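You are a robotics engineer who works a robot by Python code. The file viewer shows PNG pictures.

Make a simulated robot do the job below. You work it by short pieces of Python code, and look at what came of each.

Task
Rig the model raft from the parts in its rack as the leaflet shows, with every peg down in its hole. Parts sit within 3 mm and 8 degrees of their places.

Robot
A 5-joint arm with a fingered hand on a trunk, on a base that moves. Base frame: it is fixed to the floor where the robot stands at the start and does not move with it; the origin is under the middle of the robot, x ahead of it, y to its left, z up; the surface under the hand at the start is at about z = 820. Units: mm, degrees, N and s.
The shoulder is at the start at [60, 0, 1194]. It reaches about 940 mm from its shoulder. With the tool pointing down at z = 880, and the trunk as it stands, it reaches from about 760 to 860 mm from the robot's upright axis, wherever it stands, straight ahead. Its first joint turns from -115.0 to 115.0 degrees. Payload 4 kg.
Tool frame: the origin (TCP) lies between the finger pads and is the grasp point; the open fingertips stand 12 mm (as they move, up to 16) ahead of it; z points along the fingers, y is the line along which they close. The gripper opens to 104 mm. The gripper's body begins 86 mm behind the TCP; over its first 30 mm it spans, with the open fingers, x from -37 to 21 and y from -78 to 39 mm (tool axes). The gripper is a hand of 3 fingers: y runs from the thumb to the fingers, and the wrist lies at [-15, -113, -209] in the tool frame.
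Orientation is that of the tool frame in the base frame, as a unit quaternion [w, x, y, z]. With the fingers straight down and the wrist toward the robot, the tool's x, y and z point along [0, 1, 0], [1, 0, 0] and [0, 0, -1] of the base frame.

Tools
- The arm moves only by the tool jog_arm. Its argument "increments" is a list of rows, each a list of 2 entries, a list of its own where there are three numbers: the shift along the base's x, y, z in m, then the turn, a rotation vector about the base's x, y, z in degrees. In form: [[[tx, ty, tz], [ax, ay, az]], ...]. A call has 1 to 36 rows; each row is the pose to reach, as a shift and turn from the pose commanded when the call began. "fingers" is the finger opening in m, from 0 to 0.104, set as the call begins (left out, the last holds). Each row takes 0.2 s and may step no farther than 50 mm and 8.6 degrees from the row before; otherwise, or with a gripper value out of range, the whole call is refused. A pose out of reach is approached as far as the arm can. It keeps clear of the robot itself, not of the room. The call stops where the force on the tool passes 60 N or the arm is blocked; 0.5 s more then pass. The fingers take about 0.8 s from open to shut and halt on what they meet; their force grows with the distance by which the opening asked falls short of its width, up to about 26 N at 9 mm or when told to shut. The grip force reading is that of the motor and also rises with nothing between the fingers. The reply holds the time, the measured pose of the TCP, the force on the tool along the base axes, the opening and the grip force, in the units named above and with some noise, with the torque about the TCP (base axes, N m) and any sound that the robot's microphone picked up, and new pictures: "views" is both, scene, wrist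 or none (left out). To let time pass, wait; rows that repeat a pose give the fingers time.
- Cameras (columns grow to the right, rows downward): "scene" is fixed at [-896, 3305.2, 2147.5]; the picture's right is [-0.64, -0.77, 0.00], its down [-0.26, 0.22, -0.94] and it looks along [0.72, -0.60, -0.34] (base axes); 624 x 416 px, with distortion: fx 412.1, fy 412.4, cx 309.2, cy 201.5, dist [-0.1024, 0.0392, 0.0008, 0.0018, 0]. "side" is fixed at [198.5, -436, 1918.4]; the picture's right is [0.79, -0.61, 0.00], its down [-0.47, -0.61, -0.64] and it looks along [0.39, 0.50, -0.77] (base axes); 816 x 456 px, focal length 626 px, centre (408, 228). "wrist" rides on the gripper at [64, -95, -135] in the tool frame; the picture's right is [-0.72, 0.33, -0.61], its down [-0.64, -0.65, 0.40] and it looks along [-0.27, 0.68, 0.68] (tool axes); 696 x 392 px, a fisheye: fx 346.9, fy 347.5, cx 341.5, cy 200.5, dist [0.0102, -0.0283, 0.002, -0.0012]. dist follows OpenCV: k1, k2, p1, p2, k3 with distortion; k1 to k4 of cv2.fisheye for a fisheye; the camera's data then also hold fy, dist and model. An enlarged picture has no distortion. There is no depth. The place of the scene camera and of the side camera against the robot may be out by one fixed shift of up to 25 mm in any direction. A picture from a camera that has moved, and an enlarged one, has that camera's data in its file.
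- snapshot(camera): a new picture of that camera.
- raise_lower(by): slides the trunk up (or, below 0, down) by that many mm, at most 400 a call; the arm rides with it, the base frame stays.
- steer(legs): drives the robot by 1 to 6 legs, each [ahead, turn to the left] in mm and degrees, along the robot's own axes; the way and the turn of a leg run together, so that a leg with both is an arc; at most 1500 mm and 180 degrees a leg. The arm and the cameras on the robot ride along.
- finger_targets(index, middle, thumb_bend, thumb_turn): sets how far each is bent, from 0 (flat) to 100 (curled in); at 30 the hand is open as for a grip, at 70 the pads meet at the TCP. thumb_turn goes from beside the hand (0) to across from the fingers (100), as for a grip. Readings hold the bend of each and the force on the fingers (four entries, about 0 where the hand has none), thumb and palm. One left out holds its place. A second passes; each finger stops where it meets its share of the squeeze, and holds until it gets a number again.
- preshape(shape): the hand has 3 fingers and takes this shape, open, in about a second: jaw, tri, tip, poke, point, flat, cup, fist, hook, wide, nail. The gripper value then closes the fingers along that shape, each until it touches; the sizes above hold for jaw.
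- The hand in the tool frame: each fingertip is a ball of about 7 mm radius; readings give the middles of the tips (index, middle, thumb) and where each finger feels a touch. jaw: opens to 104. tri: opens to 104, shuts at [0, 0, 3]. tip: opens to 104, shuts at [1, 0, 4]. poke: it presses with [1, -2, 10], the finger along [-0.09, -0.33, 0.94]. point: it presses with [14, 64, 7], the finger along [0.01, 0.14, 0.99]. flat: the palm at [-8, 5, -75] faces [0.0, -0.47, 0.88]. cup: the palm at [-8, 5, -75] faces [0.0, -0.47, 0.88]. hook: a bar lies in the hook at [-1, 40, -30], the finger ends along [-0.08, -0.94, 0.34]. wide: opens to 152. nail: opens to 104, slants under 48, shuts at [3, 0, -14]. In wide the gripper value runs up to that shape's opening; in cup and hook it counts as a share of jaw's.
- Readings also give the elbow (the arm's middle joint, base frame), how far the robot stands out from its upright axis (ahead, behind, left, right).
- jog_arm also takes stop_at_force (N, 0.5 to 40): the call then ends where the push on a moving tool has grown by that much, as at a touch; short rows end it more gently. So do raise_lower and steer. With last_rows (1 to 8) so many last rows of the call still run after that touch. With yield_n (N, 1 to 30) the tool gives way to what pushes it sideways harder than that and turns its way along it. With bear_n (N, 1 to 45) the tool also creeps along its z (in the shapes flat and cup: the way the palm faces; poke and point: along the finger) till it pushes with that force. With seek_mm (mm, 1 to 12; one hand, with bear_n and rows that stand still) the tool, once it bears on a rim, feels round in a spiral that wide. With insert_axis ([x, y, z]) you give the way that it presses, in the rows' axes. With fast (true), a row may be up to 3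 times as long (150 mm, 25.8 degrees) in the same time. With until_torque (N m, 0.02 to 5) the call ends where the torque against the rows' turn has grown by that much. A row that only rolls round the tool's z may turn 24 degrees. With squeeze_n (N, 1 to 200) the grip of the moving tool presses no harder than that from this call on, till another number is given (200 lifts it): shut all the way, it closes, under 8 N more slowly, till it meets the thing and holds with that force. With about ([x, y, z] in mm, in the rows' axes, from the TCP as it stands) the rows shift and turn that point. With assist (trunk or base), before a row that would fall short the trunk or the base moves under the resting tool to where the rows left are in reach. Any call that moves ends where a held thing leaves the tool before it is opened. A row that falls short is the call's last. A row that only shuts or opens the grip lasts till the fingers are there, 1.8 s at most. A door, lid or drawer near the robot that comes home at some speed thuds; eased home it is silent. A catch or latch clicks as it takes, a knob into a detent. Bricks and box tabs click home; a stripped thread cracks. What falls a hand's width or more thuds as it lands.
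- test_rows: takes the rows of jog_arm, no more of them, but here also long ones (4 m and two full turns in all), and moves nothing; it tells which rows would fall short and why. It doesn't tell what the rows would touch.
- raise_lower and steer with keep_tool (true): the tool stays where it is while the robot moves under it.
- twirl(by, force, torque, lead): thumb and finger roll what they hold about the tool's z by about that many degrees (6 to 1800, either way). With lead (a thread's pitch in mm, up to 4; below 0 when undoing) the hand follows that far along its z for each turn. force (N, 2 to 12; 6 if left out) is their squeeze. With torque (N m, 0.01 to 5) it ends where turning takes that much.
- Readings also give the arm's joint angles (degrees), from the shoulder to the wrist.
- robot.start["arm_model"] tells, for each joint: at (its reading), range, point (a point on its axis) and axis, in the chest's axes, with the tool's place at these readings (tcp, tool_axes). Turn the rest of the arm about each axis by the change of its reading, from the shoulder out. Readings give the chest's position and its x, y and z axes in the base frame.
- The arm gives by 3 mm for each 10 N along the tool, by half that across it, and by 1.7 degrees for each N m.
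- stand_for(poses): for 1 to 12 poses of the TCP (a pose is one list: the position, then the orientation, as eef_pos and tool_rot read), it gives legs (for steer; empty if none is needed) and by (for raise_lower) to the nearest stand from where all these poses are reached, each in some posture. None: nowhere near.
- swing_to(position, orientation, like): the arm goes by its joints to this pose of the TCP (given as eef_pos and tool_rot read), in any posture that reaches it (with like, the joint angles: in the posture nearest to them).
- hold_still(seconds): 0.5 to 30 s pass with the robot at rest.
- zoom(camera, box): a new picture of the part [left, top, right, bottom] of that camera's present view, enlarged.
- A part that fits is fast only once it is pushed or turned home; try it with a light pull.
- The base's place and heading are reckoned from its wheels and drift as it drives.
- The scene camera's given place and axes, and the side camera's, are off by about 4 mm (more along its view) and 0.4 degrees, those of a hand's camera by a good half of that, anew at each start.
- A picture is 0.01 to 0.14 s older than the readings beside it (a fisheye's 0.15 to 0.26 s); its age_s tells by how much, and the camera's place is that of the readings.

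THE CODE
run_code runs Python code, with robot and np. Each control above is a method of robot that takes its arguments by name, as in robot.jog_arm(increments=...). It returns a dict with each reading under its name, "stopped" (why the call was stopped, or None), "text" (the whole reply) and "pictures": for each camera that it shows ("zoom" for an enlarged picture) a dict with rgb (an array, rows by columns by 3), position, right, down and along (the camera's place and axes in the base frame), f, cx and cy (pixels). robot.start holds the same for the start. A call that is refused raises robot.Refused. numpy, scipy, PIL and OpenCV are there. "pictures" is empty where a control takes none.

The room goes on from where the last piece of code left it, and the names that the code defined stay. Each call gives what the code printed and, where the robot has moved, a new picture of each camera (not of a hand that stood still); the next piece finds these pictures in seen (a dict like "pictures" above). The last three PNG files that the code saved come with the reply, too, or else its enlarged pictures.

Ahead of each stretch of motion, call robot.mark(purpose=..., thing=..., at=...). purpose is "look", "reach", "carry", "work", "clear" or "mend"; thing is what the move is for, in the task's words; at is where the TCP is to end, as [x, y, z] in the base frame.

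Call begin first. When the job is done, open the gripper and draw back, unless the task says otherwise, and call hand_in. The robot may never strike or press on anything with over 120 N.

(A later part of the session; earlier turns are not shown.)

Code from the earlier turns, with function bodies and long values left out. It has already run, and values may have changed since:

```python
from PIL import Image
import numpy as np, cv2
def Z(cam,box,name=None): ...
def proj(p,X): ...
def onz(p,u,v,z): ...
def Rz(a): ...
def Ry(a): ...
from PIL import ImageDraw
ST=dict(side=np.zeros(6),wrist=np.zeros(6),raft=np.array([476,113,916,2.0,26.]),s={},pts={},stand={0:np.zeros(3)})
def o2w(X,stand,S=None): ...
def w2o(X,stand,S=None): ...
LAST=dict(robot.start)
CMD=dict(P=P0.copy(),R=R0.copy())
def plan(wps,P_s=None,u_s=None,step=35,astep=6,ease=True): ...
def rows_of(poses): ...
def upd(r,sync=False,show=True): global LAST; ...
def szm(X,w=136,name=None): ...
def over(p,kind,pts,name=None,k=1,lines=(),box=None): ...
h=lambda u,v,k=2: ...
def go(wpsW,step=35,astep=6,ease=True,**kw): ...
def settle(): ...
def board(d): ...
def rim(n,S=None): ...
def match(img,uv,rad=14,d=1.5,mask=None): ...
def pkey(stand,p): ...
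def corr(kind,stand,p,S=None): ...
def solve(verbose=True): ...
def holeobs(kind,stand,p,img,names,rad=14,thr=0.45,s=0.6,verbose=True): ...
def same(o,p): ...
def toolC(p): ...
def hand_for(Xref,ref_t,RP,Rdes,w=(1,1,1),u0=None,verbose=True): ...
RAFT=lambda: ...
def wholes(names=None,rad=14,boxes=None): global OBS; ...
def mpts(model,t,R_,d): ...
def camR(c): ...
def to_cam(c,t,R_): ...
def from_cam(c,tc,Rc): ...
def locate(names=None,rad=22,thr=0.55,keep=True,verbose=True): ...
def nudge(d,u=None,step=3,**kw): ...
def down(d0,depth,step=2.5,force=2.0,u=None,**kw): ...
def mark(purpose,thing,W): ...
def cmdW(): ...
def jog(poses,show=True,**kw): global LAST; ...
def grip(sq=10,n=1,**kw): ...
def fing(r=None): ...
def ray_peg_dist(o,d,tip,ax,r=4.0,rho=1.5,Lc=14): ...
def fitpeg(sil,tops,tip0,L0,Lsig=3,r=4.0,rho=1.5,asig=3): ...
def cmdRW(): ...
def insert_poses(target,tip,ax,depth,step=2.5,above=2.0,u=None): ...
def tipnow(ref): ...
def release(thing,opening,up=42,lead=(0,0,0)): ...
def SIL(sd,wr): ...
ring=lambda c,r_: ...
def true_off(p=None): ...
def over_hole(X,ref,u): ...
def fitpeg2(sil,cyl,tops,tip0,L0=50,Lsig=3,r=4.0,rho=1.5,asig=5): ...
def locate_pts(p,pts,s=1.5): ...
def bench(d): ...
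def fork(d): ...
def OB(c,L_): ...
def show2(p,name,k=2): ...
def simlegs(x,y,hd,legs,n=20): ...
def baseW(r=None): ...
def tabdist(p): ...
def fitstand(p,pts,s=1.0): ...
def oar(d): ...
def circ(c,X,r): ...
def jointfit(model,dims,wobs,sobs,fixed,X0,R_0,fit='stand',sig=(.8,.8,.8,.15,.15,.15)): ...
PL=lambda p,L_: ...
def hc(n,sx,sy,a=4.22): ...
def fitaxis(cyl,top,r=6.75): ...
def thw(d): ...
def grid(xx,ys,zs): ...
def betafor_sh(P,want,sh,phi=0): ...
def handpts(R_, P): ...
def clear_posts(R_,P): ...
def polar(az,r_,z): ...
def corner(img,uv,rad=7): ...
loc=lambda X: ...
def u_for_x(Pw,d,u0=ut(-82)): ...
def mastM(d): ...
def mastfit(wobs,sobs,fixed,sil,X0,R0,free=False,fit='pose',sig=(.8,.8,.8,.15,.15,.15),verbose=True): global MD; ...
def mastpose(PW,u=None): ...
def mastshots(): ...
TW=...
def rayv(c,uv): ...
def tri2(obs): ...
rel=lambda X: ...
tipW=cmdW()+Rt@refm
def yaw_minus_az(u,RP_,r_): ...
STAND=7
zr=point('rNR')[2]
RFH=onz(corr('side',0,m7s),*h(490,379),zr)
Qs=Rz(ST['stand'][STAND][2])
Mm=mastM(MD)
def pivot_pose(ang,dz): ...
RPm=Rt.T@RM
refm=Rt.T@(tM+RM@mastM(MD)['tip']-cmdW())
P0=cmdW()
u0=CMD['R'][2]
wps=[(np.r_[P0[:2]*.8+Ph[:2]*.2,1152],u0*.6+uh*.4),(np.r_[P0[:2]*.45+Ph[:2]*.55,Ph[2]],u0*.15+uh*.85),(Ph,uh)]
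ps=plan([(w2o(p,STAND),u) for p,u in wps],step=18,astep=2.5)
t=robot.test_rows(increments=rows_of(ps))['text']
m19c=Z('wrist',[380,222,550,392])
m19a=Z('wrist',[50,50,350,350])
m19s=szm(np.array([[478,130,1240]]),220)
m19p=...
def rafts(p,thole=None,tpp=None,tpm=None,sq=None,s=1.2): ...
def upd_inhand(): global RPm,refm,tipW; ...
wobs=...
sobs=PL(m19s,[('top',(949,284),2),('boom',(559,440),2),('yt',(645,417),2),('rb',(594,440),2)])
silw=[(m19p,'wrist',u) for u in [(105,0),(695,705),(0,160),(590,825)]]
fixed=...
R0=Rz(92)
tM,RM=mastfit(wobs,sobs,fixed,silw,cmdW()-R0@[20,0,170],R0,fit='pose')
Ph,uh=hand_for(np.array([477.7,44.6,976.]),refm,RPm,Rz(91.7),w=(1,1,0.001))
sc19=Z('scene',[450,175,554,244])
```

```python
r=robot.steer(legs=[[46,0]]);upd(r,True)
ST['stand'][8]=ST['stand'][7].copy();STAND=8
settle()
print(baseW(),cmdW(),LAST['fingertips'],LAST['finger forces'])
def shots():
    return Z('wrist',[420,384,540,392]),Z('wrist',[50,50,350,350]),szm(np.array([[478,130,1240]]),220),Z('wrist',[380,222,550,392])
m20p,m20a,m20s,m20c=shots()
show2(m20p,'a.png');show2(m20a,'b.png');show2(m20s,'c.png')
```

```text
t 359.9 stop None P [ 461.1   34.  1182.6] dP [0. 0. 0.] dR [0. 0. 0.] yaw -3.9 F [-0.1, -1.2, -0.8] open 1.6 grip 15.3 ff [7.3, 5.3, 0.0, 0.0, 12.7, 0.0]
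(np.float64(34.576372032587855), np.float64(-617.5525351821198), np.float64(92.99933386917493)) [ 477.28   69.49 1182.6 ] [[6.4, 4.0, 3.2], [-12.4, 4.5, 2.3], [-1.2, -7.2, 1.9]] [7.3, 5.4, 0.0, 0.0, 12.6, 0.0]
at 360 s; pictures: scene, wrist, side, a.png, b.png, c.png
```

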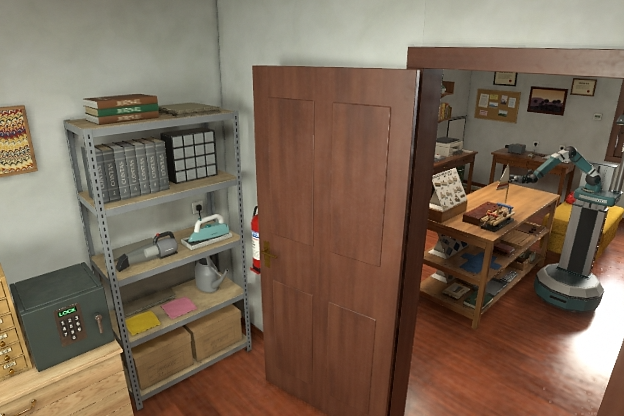

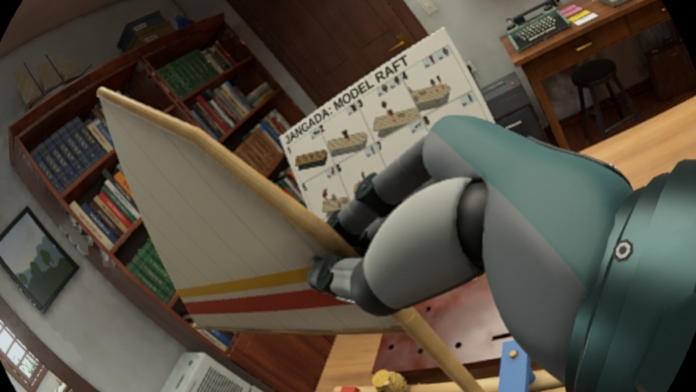

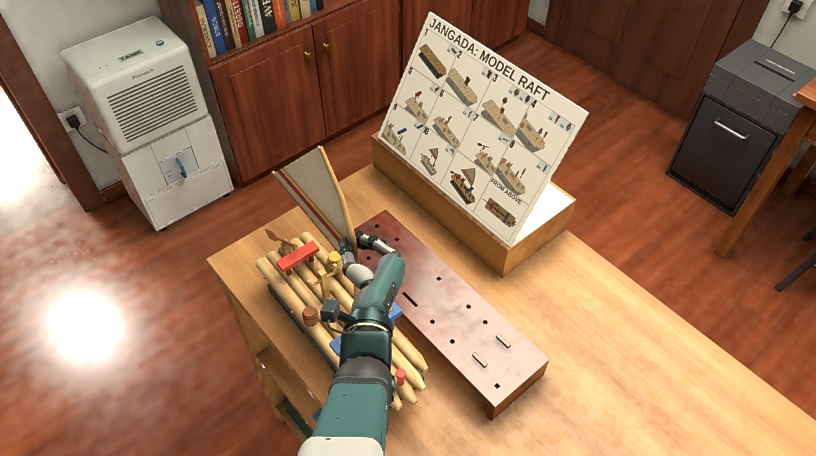

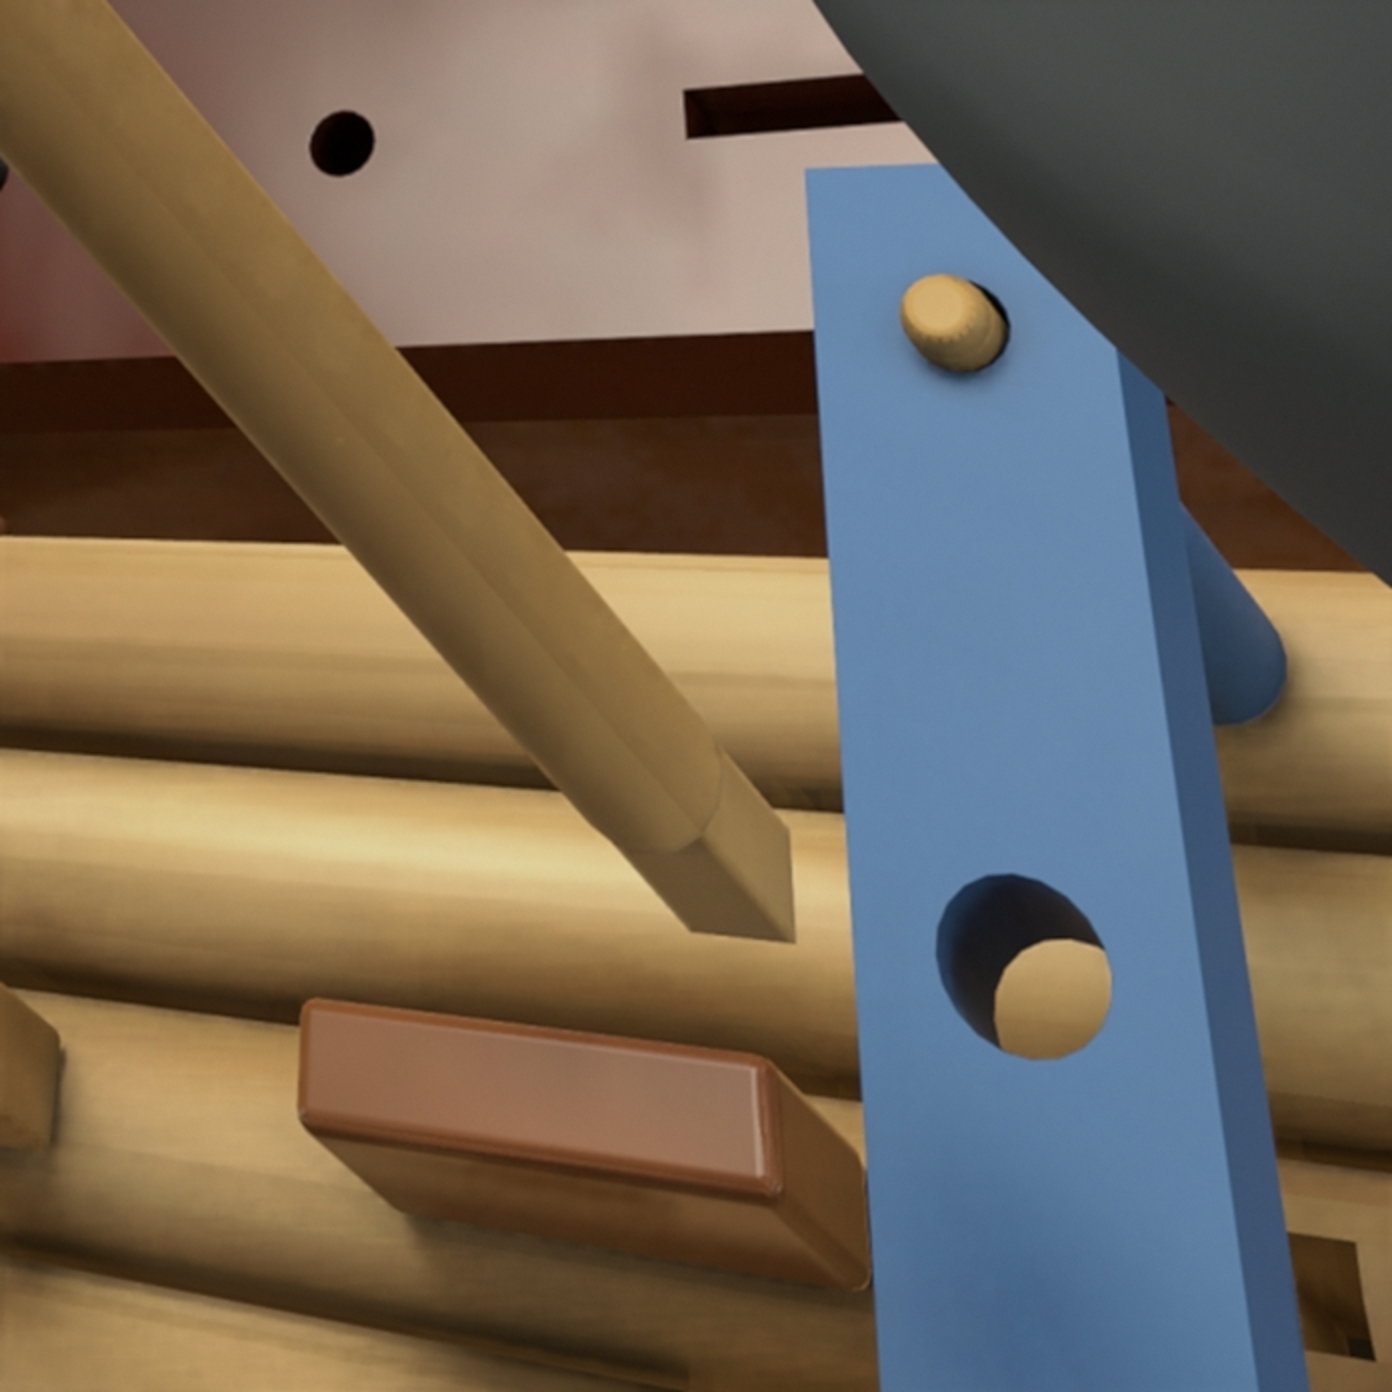

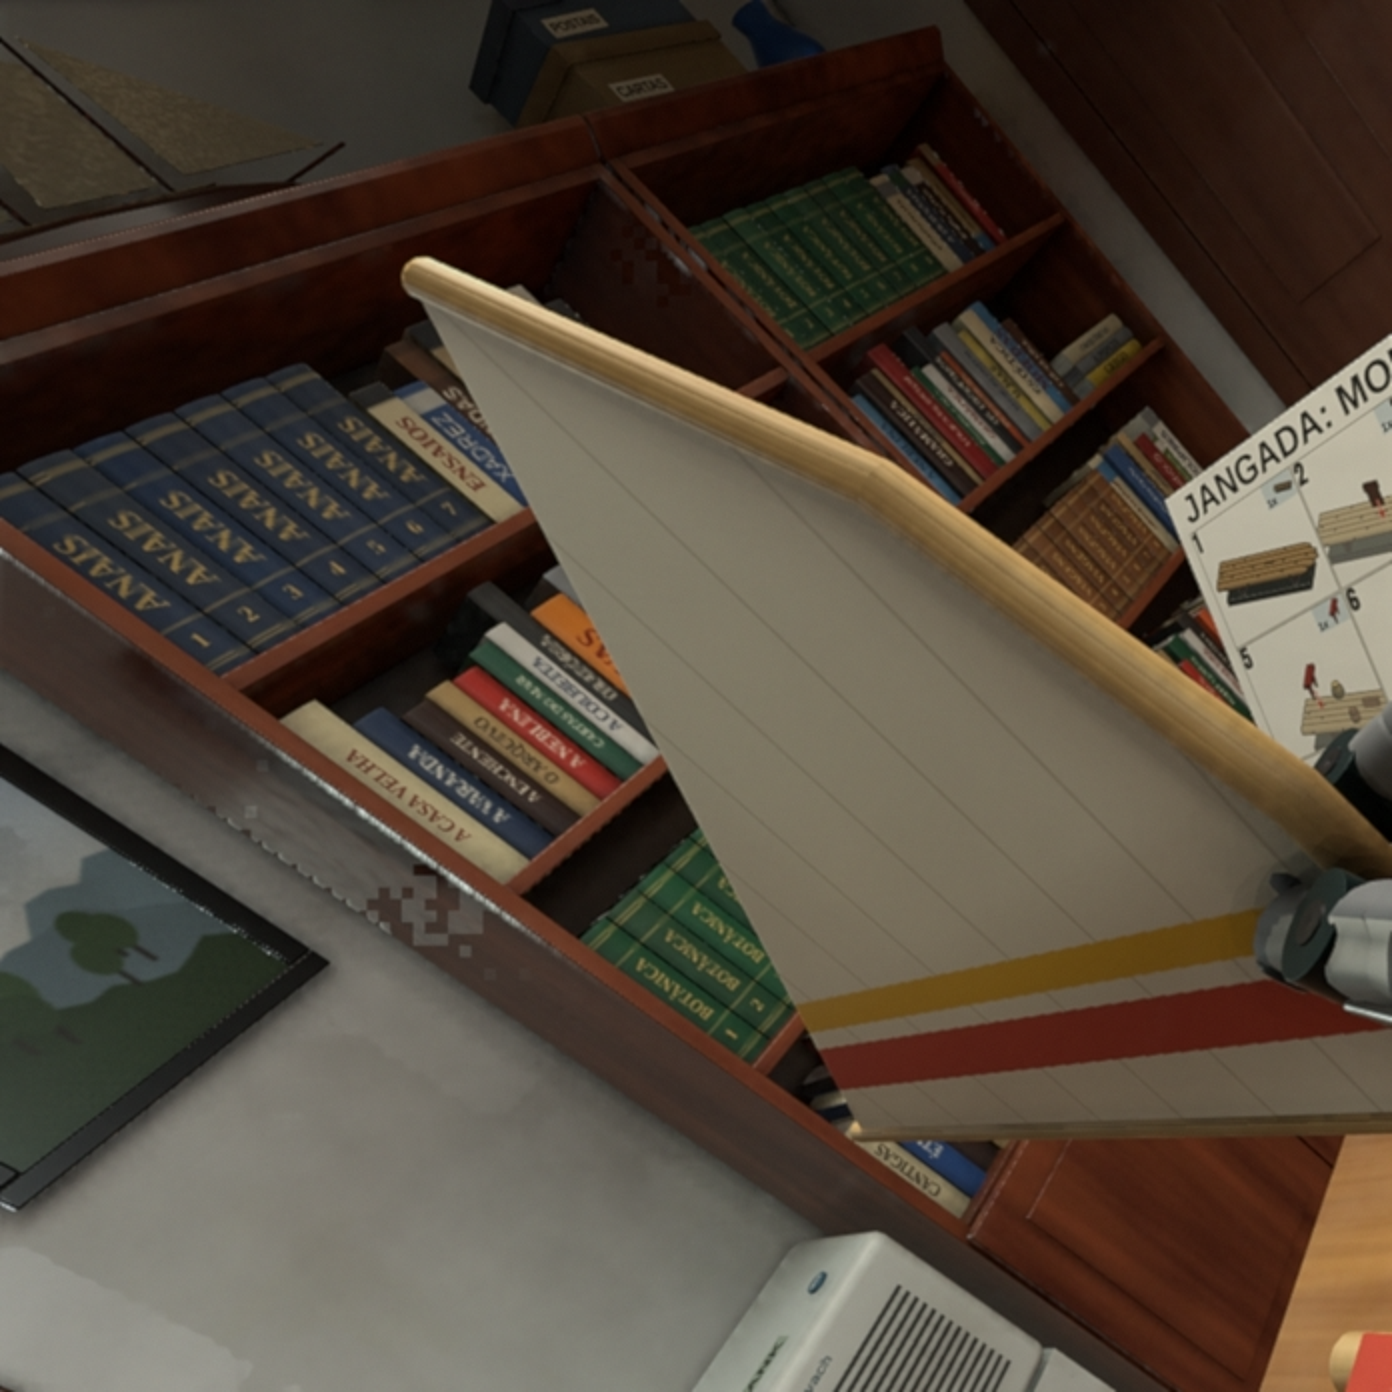

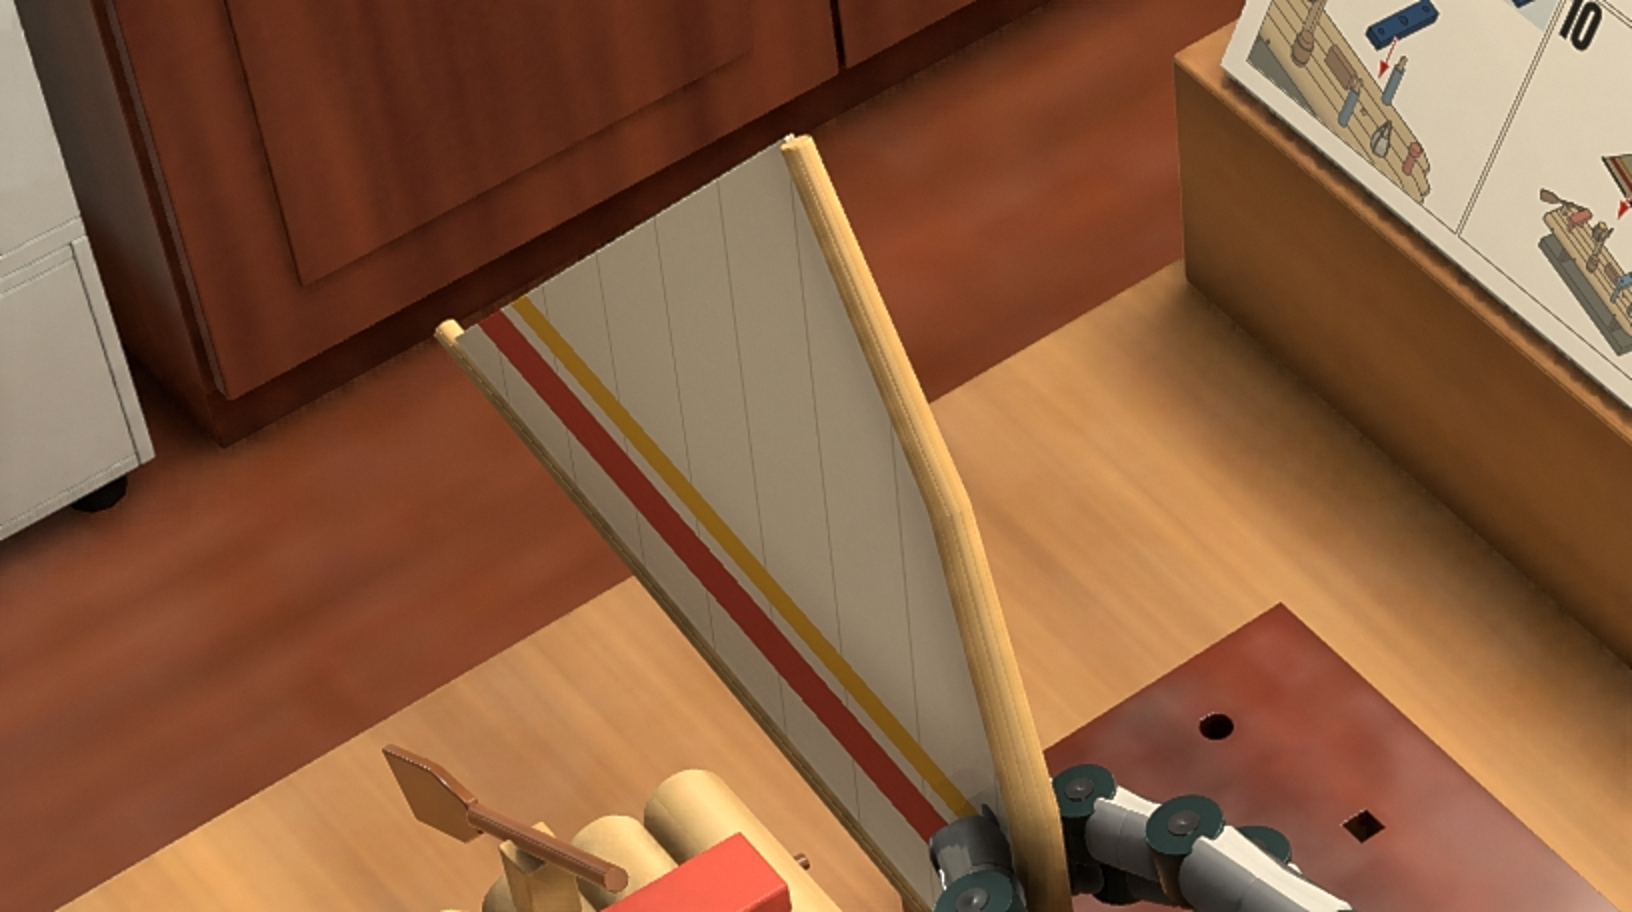

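```python
wobs=PL(m20p,[('mm',(790,830),1.2),('mp',(795,942),1.2),('pp',(692,932),1.2)])+PL(m20a,[('top',(420,277),2),('boom',(857,1131),3),('yt',(796,1006),1.5),('rb',(839,1090),1.5)])
sobs=PL(m20s,[('top',(796,143),2),('boom',(446,327),2),('yt',(524,296),2),('rb',(477,323),2)])
silw=[(m20p,'wrist',u) for u in [(105,0),(697,705),(0,160),(592,825)]]
fixed=rafts(m20p,(1024,967),(806,169),None,[None,(1356,1243),(1375,1360),None])
# slot corners from the previous stand's picture
cprev=corr('wrist',7,m19p)
SL1=onz(cprev,*h(362,117),zr);SL2=onz(cprev,*h(361,163),zr)
fixed+=PL(m20p,[(SL1,(684,90),1.5),(SL2,(686,138),1.5)])
tM,RM=mastfit(wobs,sobs,fixed,silw,tM+[-2,46,0],RM,fit='stand')
upd_inhand();print(true_off(m20p))
Qs=Rz(ST['stand'][STAND][2])
Ph,uh=hand_for(np.array([477.75,44.6,975.5]),refm,RPm,Rz(91.7),w=(1,1,0.001))
print(Ph-cmdW())
mark('carry','mast',Ph-[0,0,85])
r=go([(Ph,uh)],step=5,astep=1);settle()
m21p,m21a,m21s,m21c=shots()
show2(m21p,'a.png');show2(m21a,'b.png');show2(m21s,'c.png')
```

```text
t [ 473.1    56.35 1011.72] rot [ 0.91 -1.54 91.84] sd [0.27 0.32 0.6  0.15 0.12 0.15] cam [ 0.    0.    0.11 -0.11  0.   -0.  ] stand [13.18 40.38  3.08] rms 0.53 max 2.0
[ 0.   0.   0.1 -0.7  0.  -0.   0.   0.  -0.  -0.2  0.4  0.4 -0.1  0.5 -0.7 -0.5  0.1 -0.   0.4 -0.2  0.   0.4  0.1  0.1 -0.  -0.5  0.5  0.6 -0.7  0.4 -0.2
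 -0.5 -0.4  0.1 -0.2 -0.  -0.1  0.4  0.6  0.  -0.   0.4  0.3  1.   2.   1.6  0.7]
u [ 0.98  0.05 -0.17] ref [-188.28  -10.43   14.06] tip [472.8   56.82 994.01]
(array([-1.02, -1.59,  0.09]), array([-0.21,  0.09, -0.7 ]))
hand [ 479.9    62.44 1163.74] u [ 0.98  0.05 -0.17] left [-0.   -0.   -0.31]
[  1.94  -7.26 -18.86]
t 362.1 stop None P [ 462.    27.3 1162.3] dP [-0.65  0.65 -1.44] dR [0.05 0.2  0.02] yaw -4.3 F [0.8, -0.7, -0.7] open 1.6 grip 14.8 ff [7.3, 5.3, 0.0, 0.1, 12.7, 0.0]
at 363 s; pictures: scene, wrist, side, a.png, b.png, c.png
```

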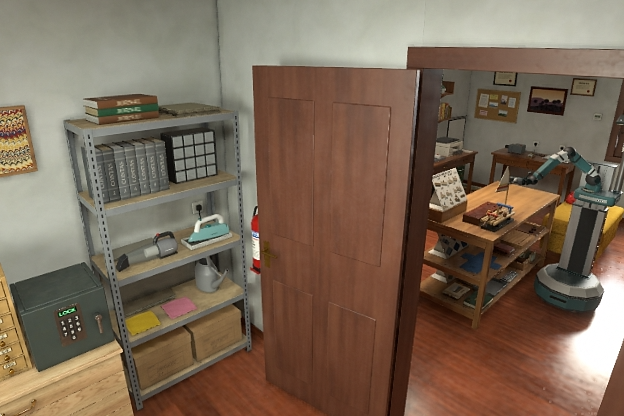

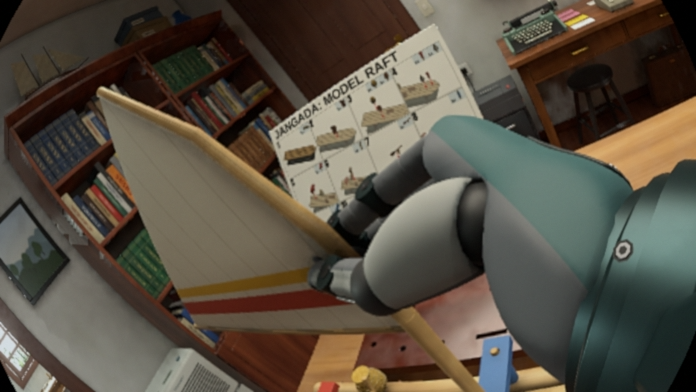

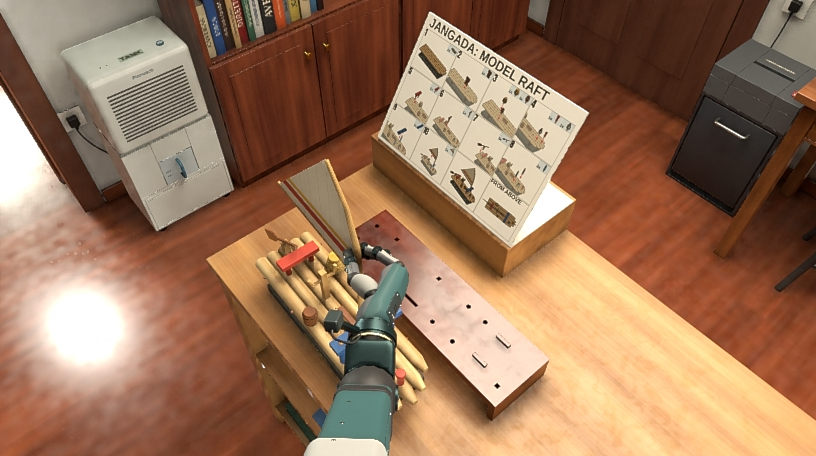

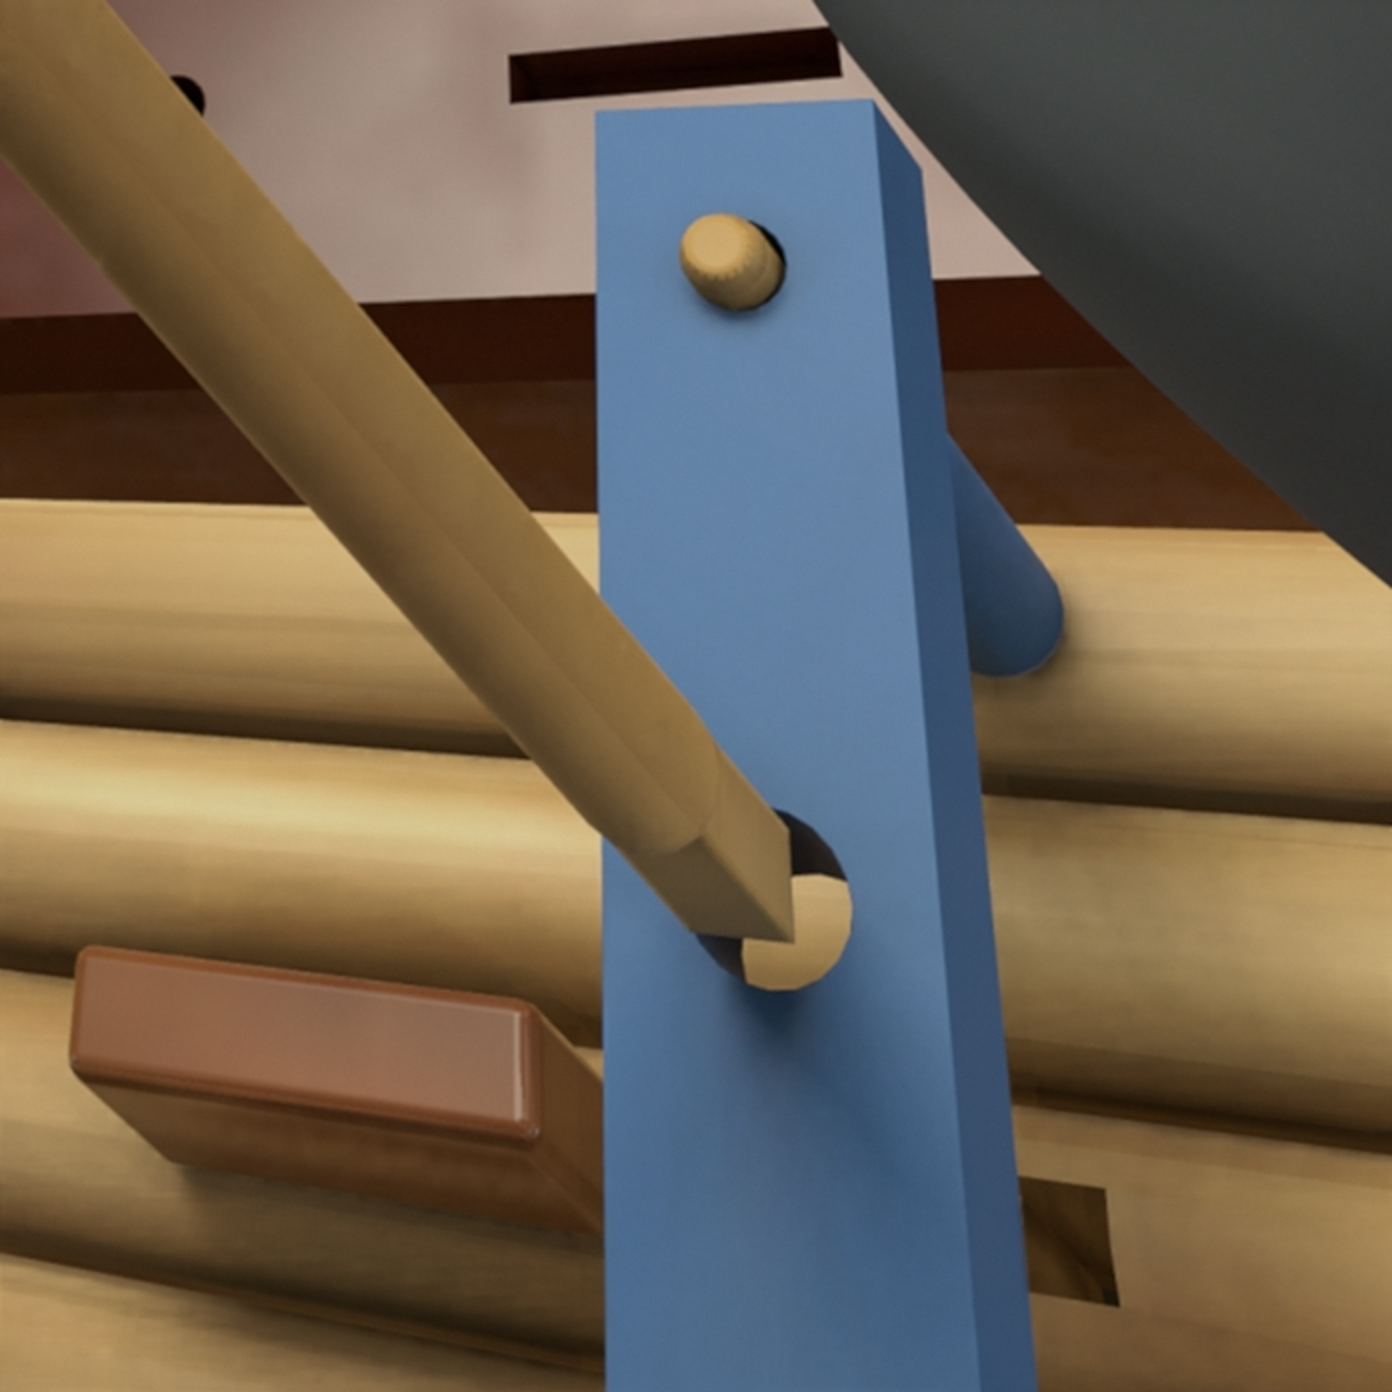

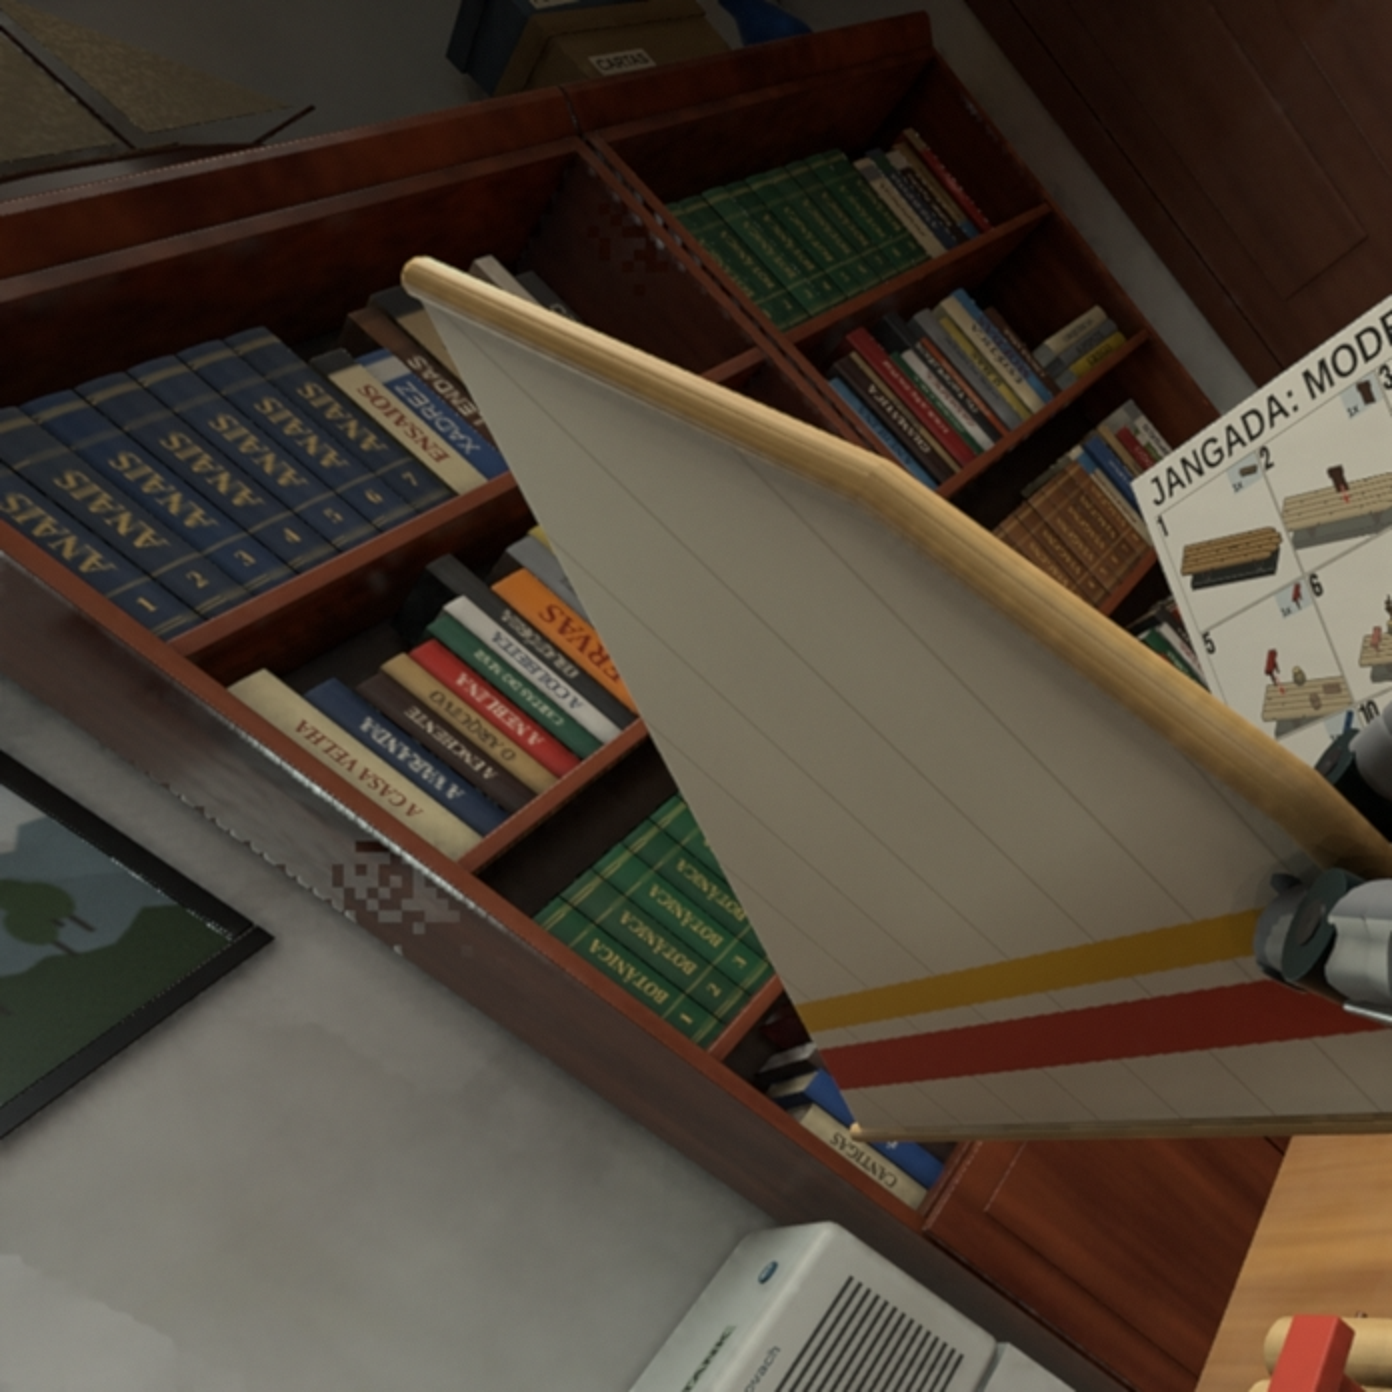

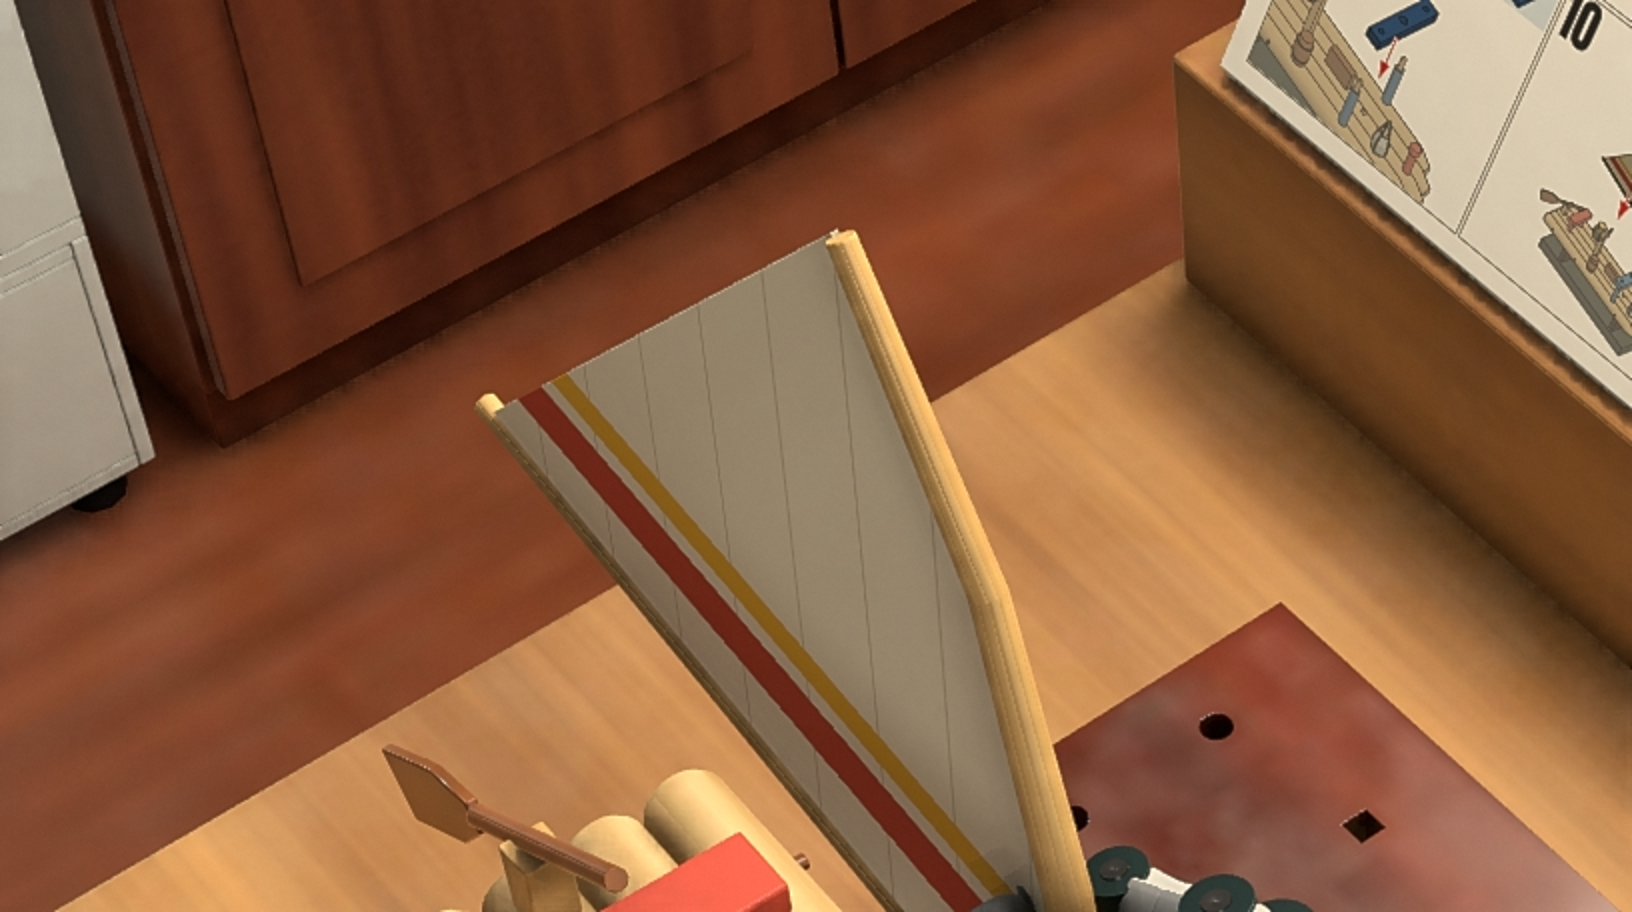

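```python
wobs=PL(m21p,[('mm',(789,830),1.2),('mp',(794,942),1.2),('pp',(691,932),1.2)])+PL(m21a,[('top',(420,277),2),('boom',(857,1131),3),('yt',(796,1006),1.5),('rb',(839,1090),1.5)])
sobs=PL(m21s,[('top',(842,238),2),('boom',(486,400),2),('yt',(566,374),2),('rb',(520,398),2)])
silw=[(m21p,'wrist',u) for u in [(105,0),(696,705),(0,160),(591,825)]]
fixed=rafts(m21p,(771,899),(596,112),(873,100),[None,(1106,1189),(1120,1306),None])+PL(m21p,[(SL1,(509,55),1.5),(SL2,(510,103),1.5)])
tM,RM=mastfit(wobs,sobs,fixed,silw,np.array([477.7,44.6,993]),Rz(91.5),fit='pose')
upd_inhand();print(true_off(m21p))
def scz(n=4):
    ims=[Z('scene',[450,175,554,244]) for i in range(n)];q=dict(ims[0]);q['rgb']=np.mean([i['rgb'] for i in ims],0).astype(np.uint8);return q
sc21=scz()
def scshow(q,name,box=(290,135,360,205),k=14,pts=()):
    im=Image.fromarray(q['rgb']).crop(box).resize(((box[2]-box[0])*k,(box[3]-box[1])*k),Image.BICUBIC);d=ImageDraw.Draw(im)
    for X in pts:
        uv=(proj(q,X)+SCOFF-box[:2]+.5)*k;d.line([uv[0]-5,uv[1],uv[0]+5,uv[1]],fill=(0,255,0));d.line([uv[0],uv[1]-5,uv[0],uv[1]+5],fill=(0,255,0))
    im.save(name)
SCOFF=h(649.5,362)-proj(sc21,TW['thole']);print(SCOFF)
scshow(sc21,'b.png',pts=[TW['thole'],tipW,tM,tM+RM@[0,0,30],TW['tmp'],TW['tpp'],TW['tmm'],TW['tpm']]+[tM+RM@Mm[n] for n in ['mm','mp','pm','pp']],box=(268,135,382,205),k=12)
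over(m21p,'wrist',[tM+RM@Mm[n] for n in ['mm','mp','pp']],'a.png',k=2,lines=[[TW['thole']+6.45*np.array([np.cos(a),np.sin(a),0]) for a in np.linspace(0,6.3,40)],[np.r_[(tM+RM@Mm[n])[:2],970.3] for n in ['mm','mp','pp','pm','mm']]])
```

```text
t [477.11  44.88 993.1 ] rot [ 0.59 -0.27 91.59] sd [0.25 0.27 0.57 0.15 0.13 0.14] cam [-1.13 -1.84  1.18  0.01  0.18 -0.13] stand [13.18 40.38  3.08] rms 1.27 max 3.7
[-1.4 -2.3  1.5  0.1  1.2 -0.9 -0.8  0.4 -0.  -0.   0.1 -0.5 -0.3 -1.  -0.4  0.5 -0.9 -0.1 -0.4  0.2 -2.6 -1.5  2.3  3.7  2.   1.3  2.1  2.5 -0.8  0.1  0.3
 -0.1  0.9  0.8  0.8 -0.4  1.2  0.1 -0.  -0.6  0.  -0.5  0.4  2.3  2.1  0.4]
u [ 0.98  0.06 -0.17] ref [-188.3   -11.27   14.4 ] tip [476.92  44.95 975.38]
(array([ 0.59, -2.17,  0.26]), array([-0.69,  0.72, -1.44]))
[ -9.72 -11.32]
at 363 s; pictures: b.png, a.png
```

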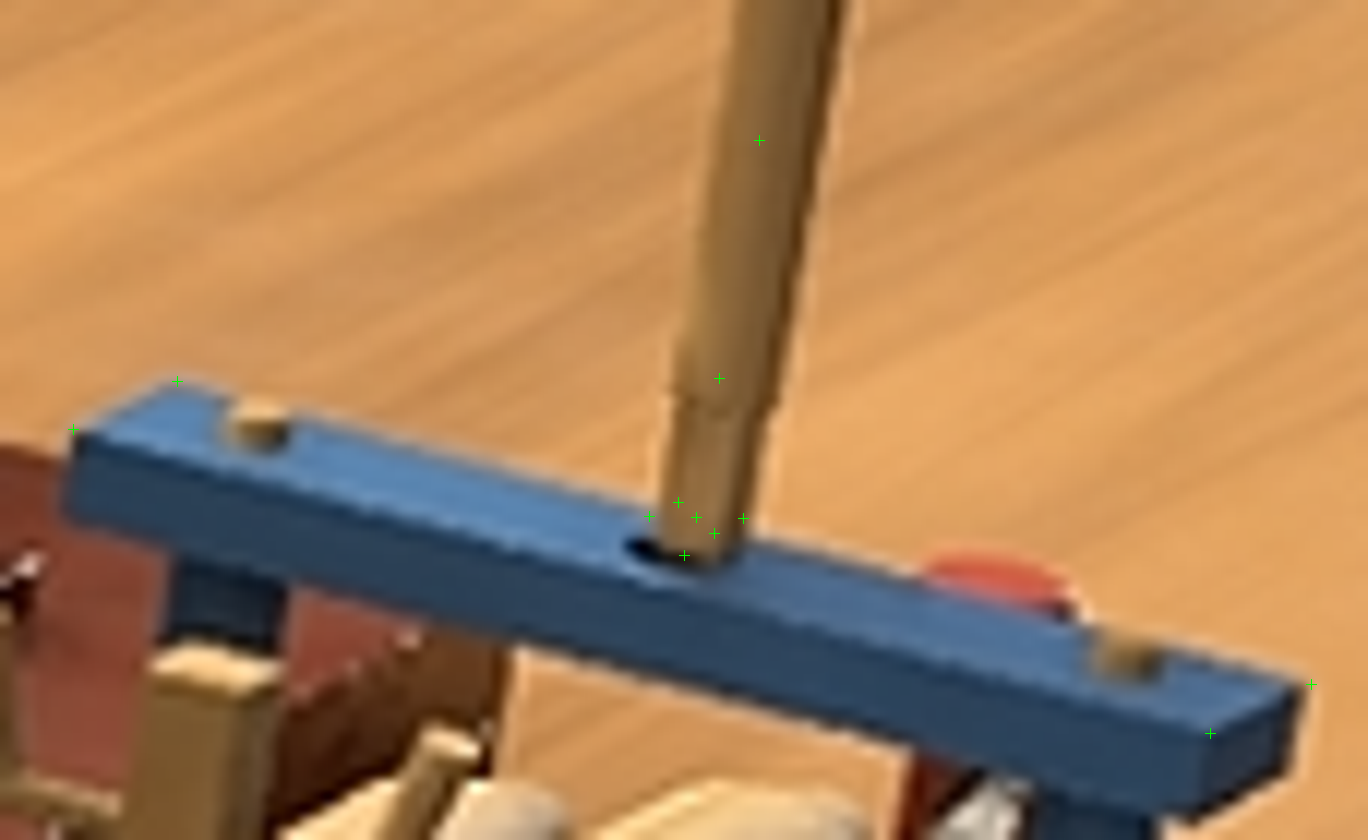

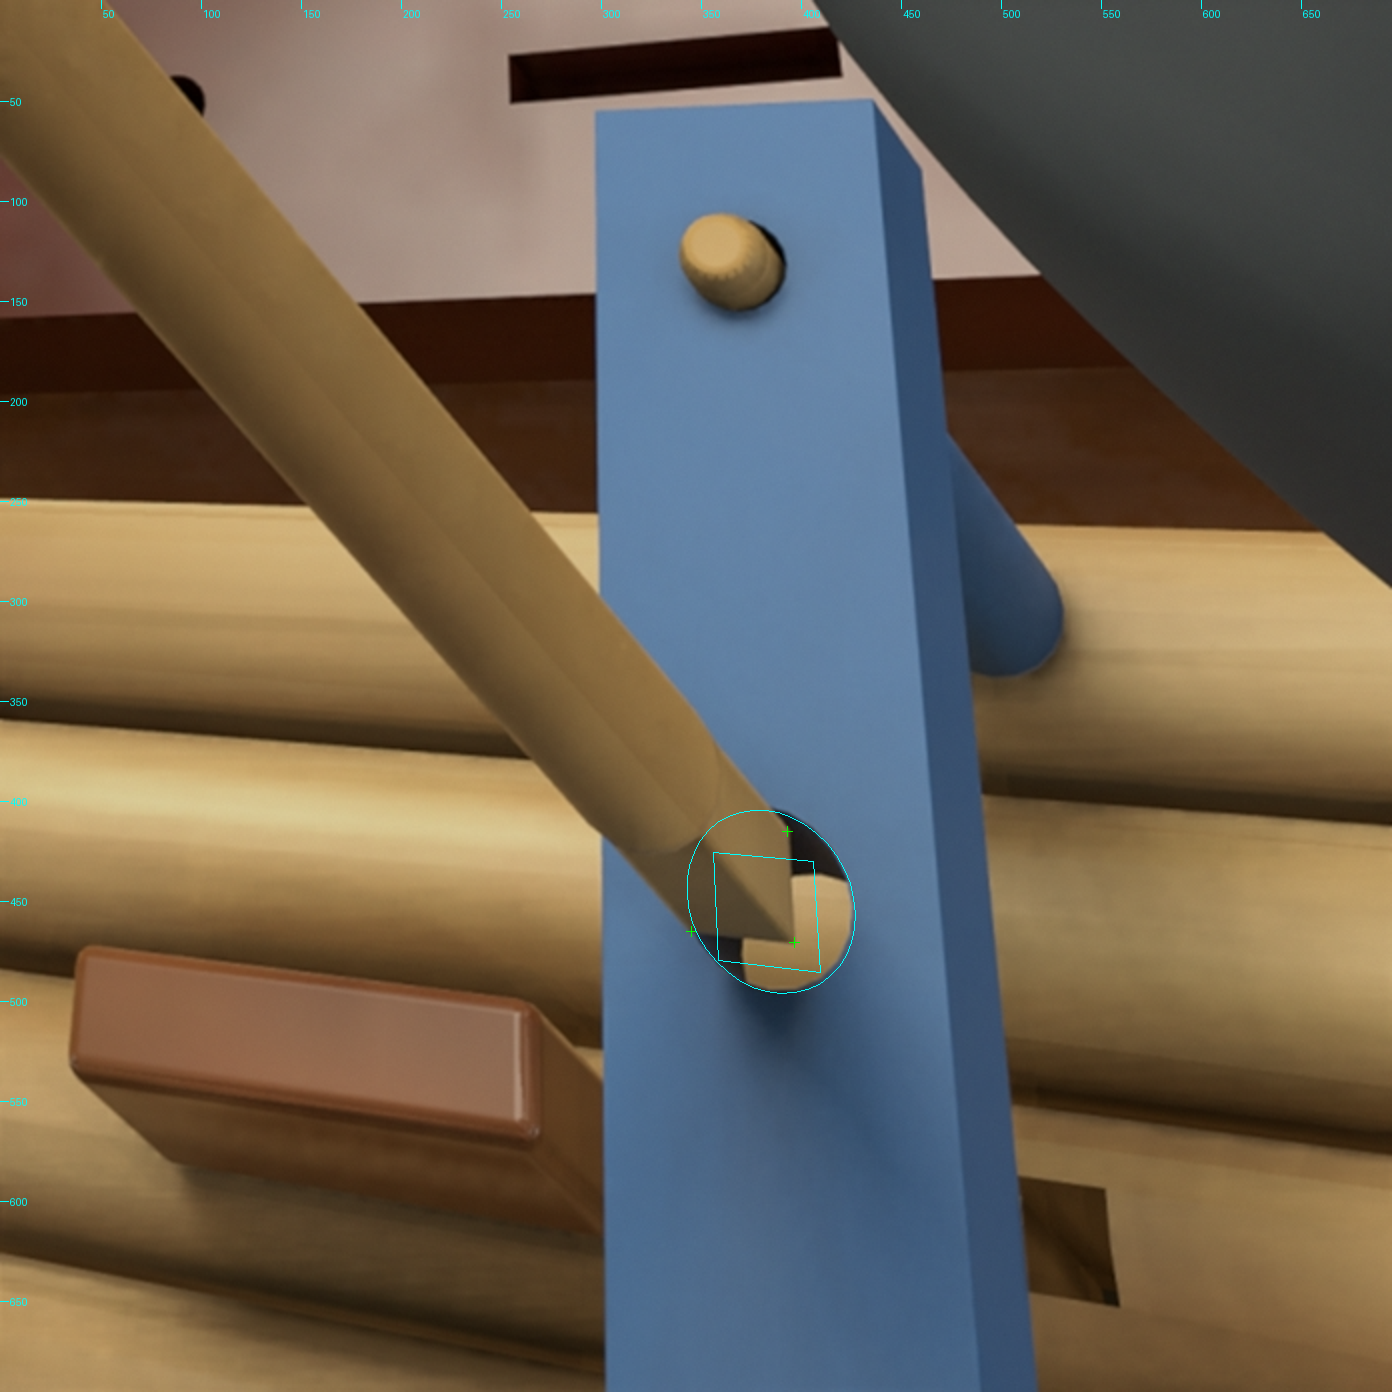

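```python
r=down([0.7,-0.5,-1.0],3.5,step=1.3,force=1.5);settle()
print(cmdW(),LAST['mean force'])
m22p=Z('wrist',[420,384,540,392]);m22z=Z('wrist',[455,386,515,392]);show2(m22p,'a.png');show2(m22z,'b.png')
sc22=scz();scshow(sc22,'c.png',pts=[TW['thole'],TW['tmp'],TW['tpp'],TW['tmm'],TW['tpm']],box=(268,135,382,205),k=12)
```

```text
t 363.6 stop None P [ 463.9   25.6 1158.7] dP [ 0.58 -0.51 -1.54] dR [ 0.05  0.29 -0.15] yaw -4.5 F [-0.4, -0.6, -1.5] open 0.4 grip 15.0 ff [6.9, 4.9, 0.0, 0.1, 11.9, 0.0]
[ 480.6    61.94 1160.24] [0.06, 0.23, -0.83]
at 364 s; pictures: scene, wrist, side, a.png, b.png, c.png
```

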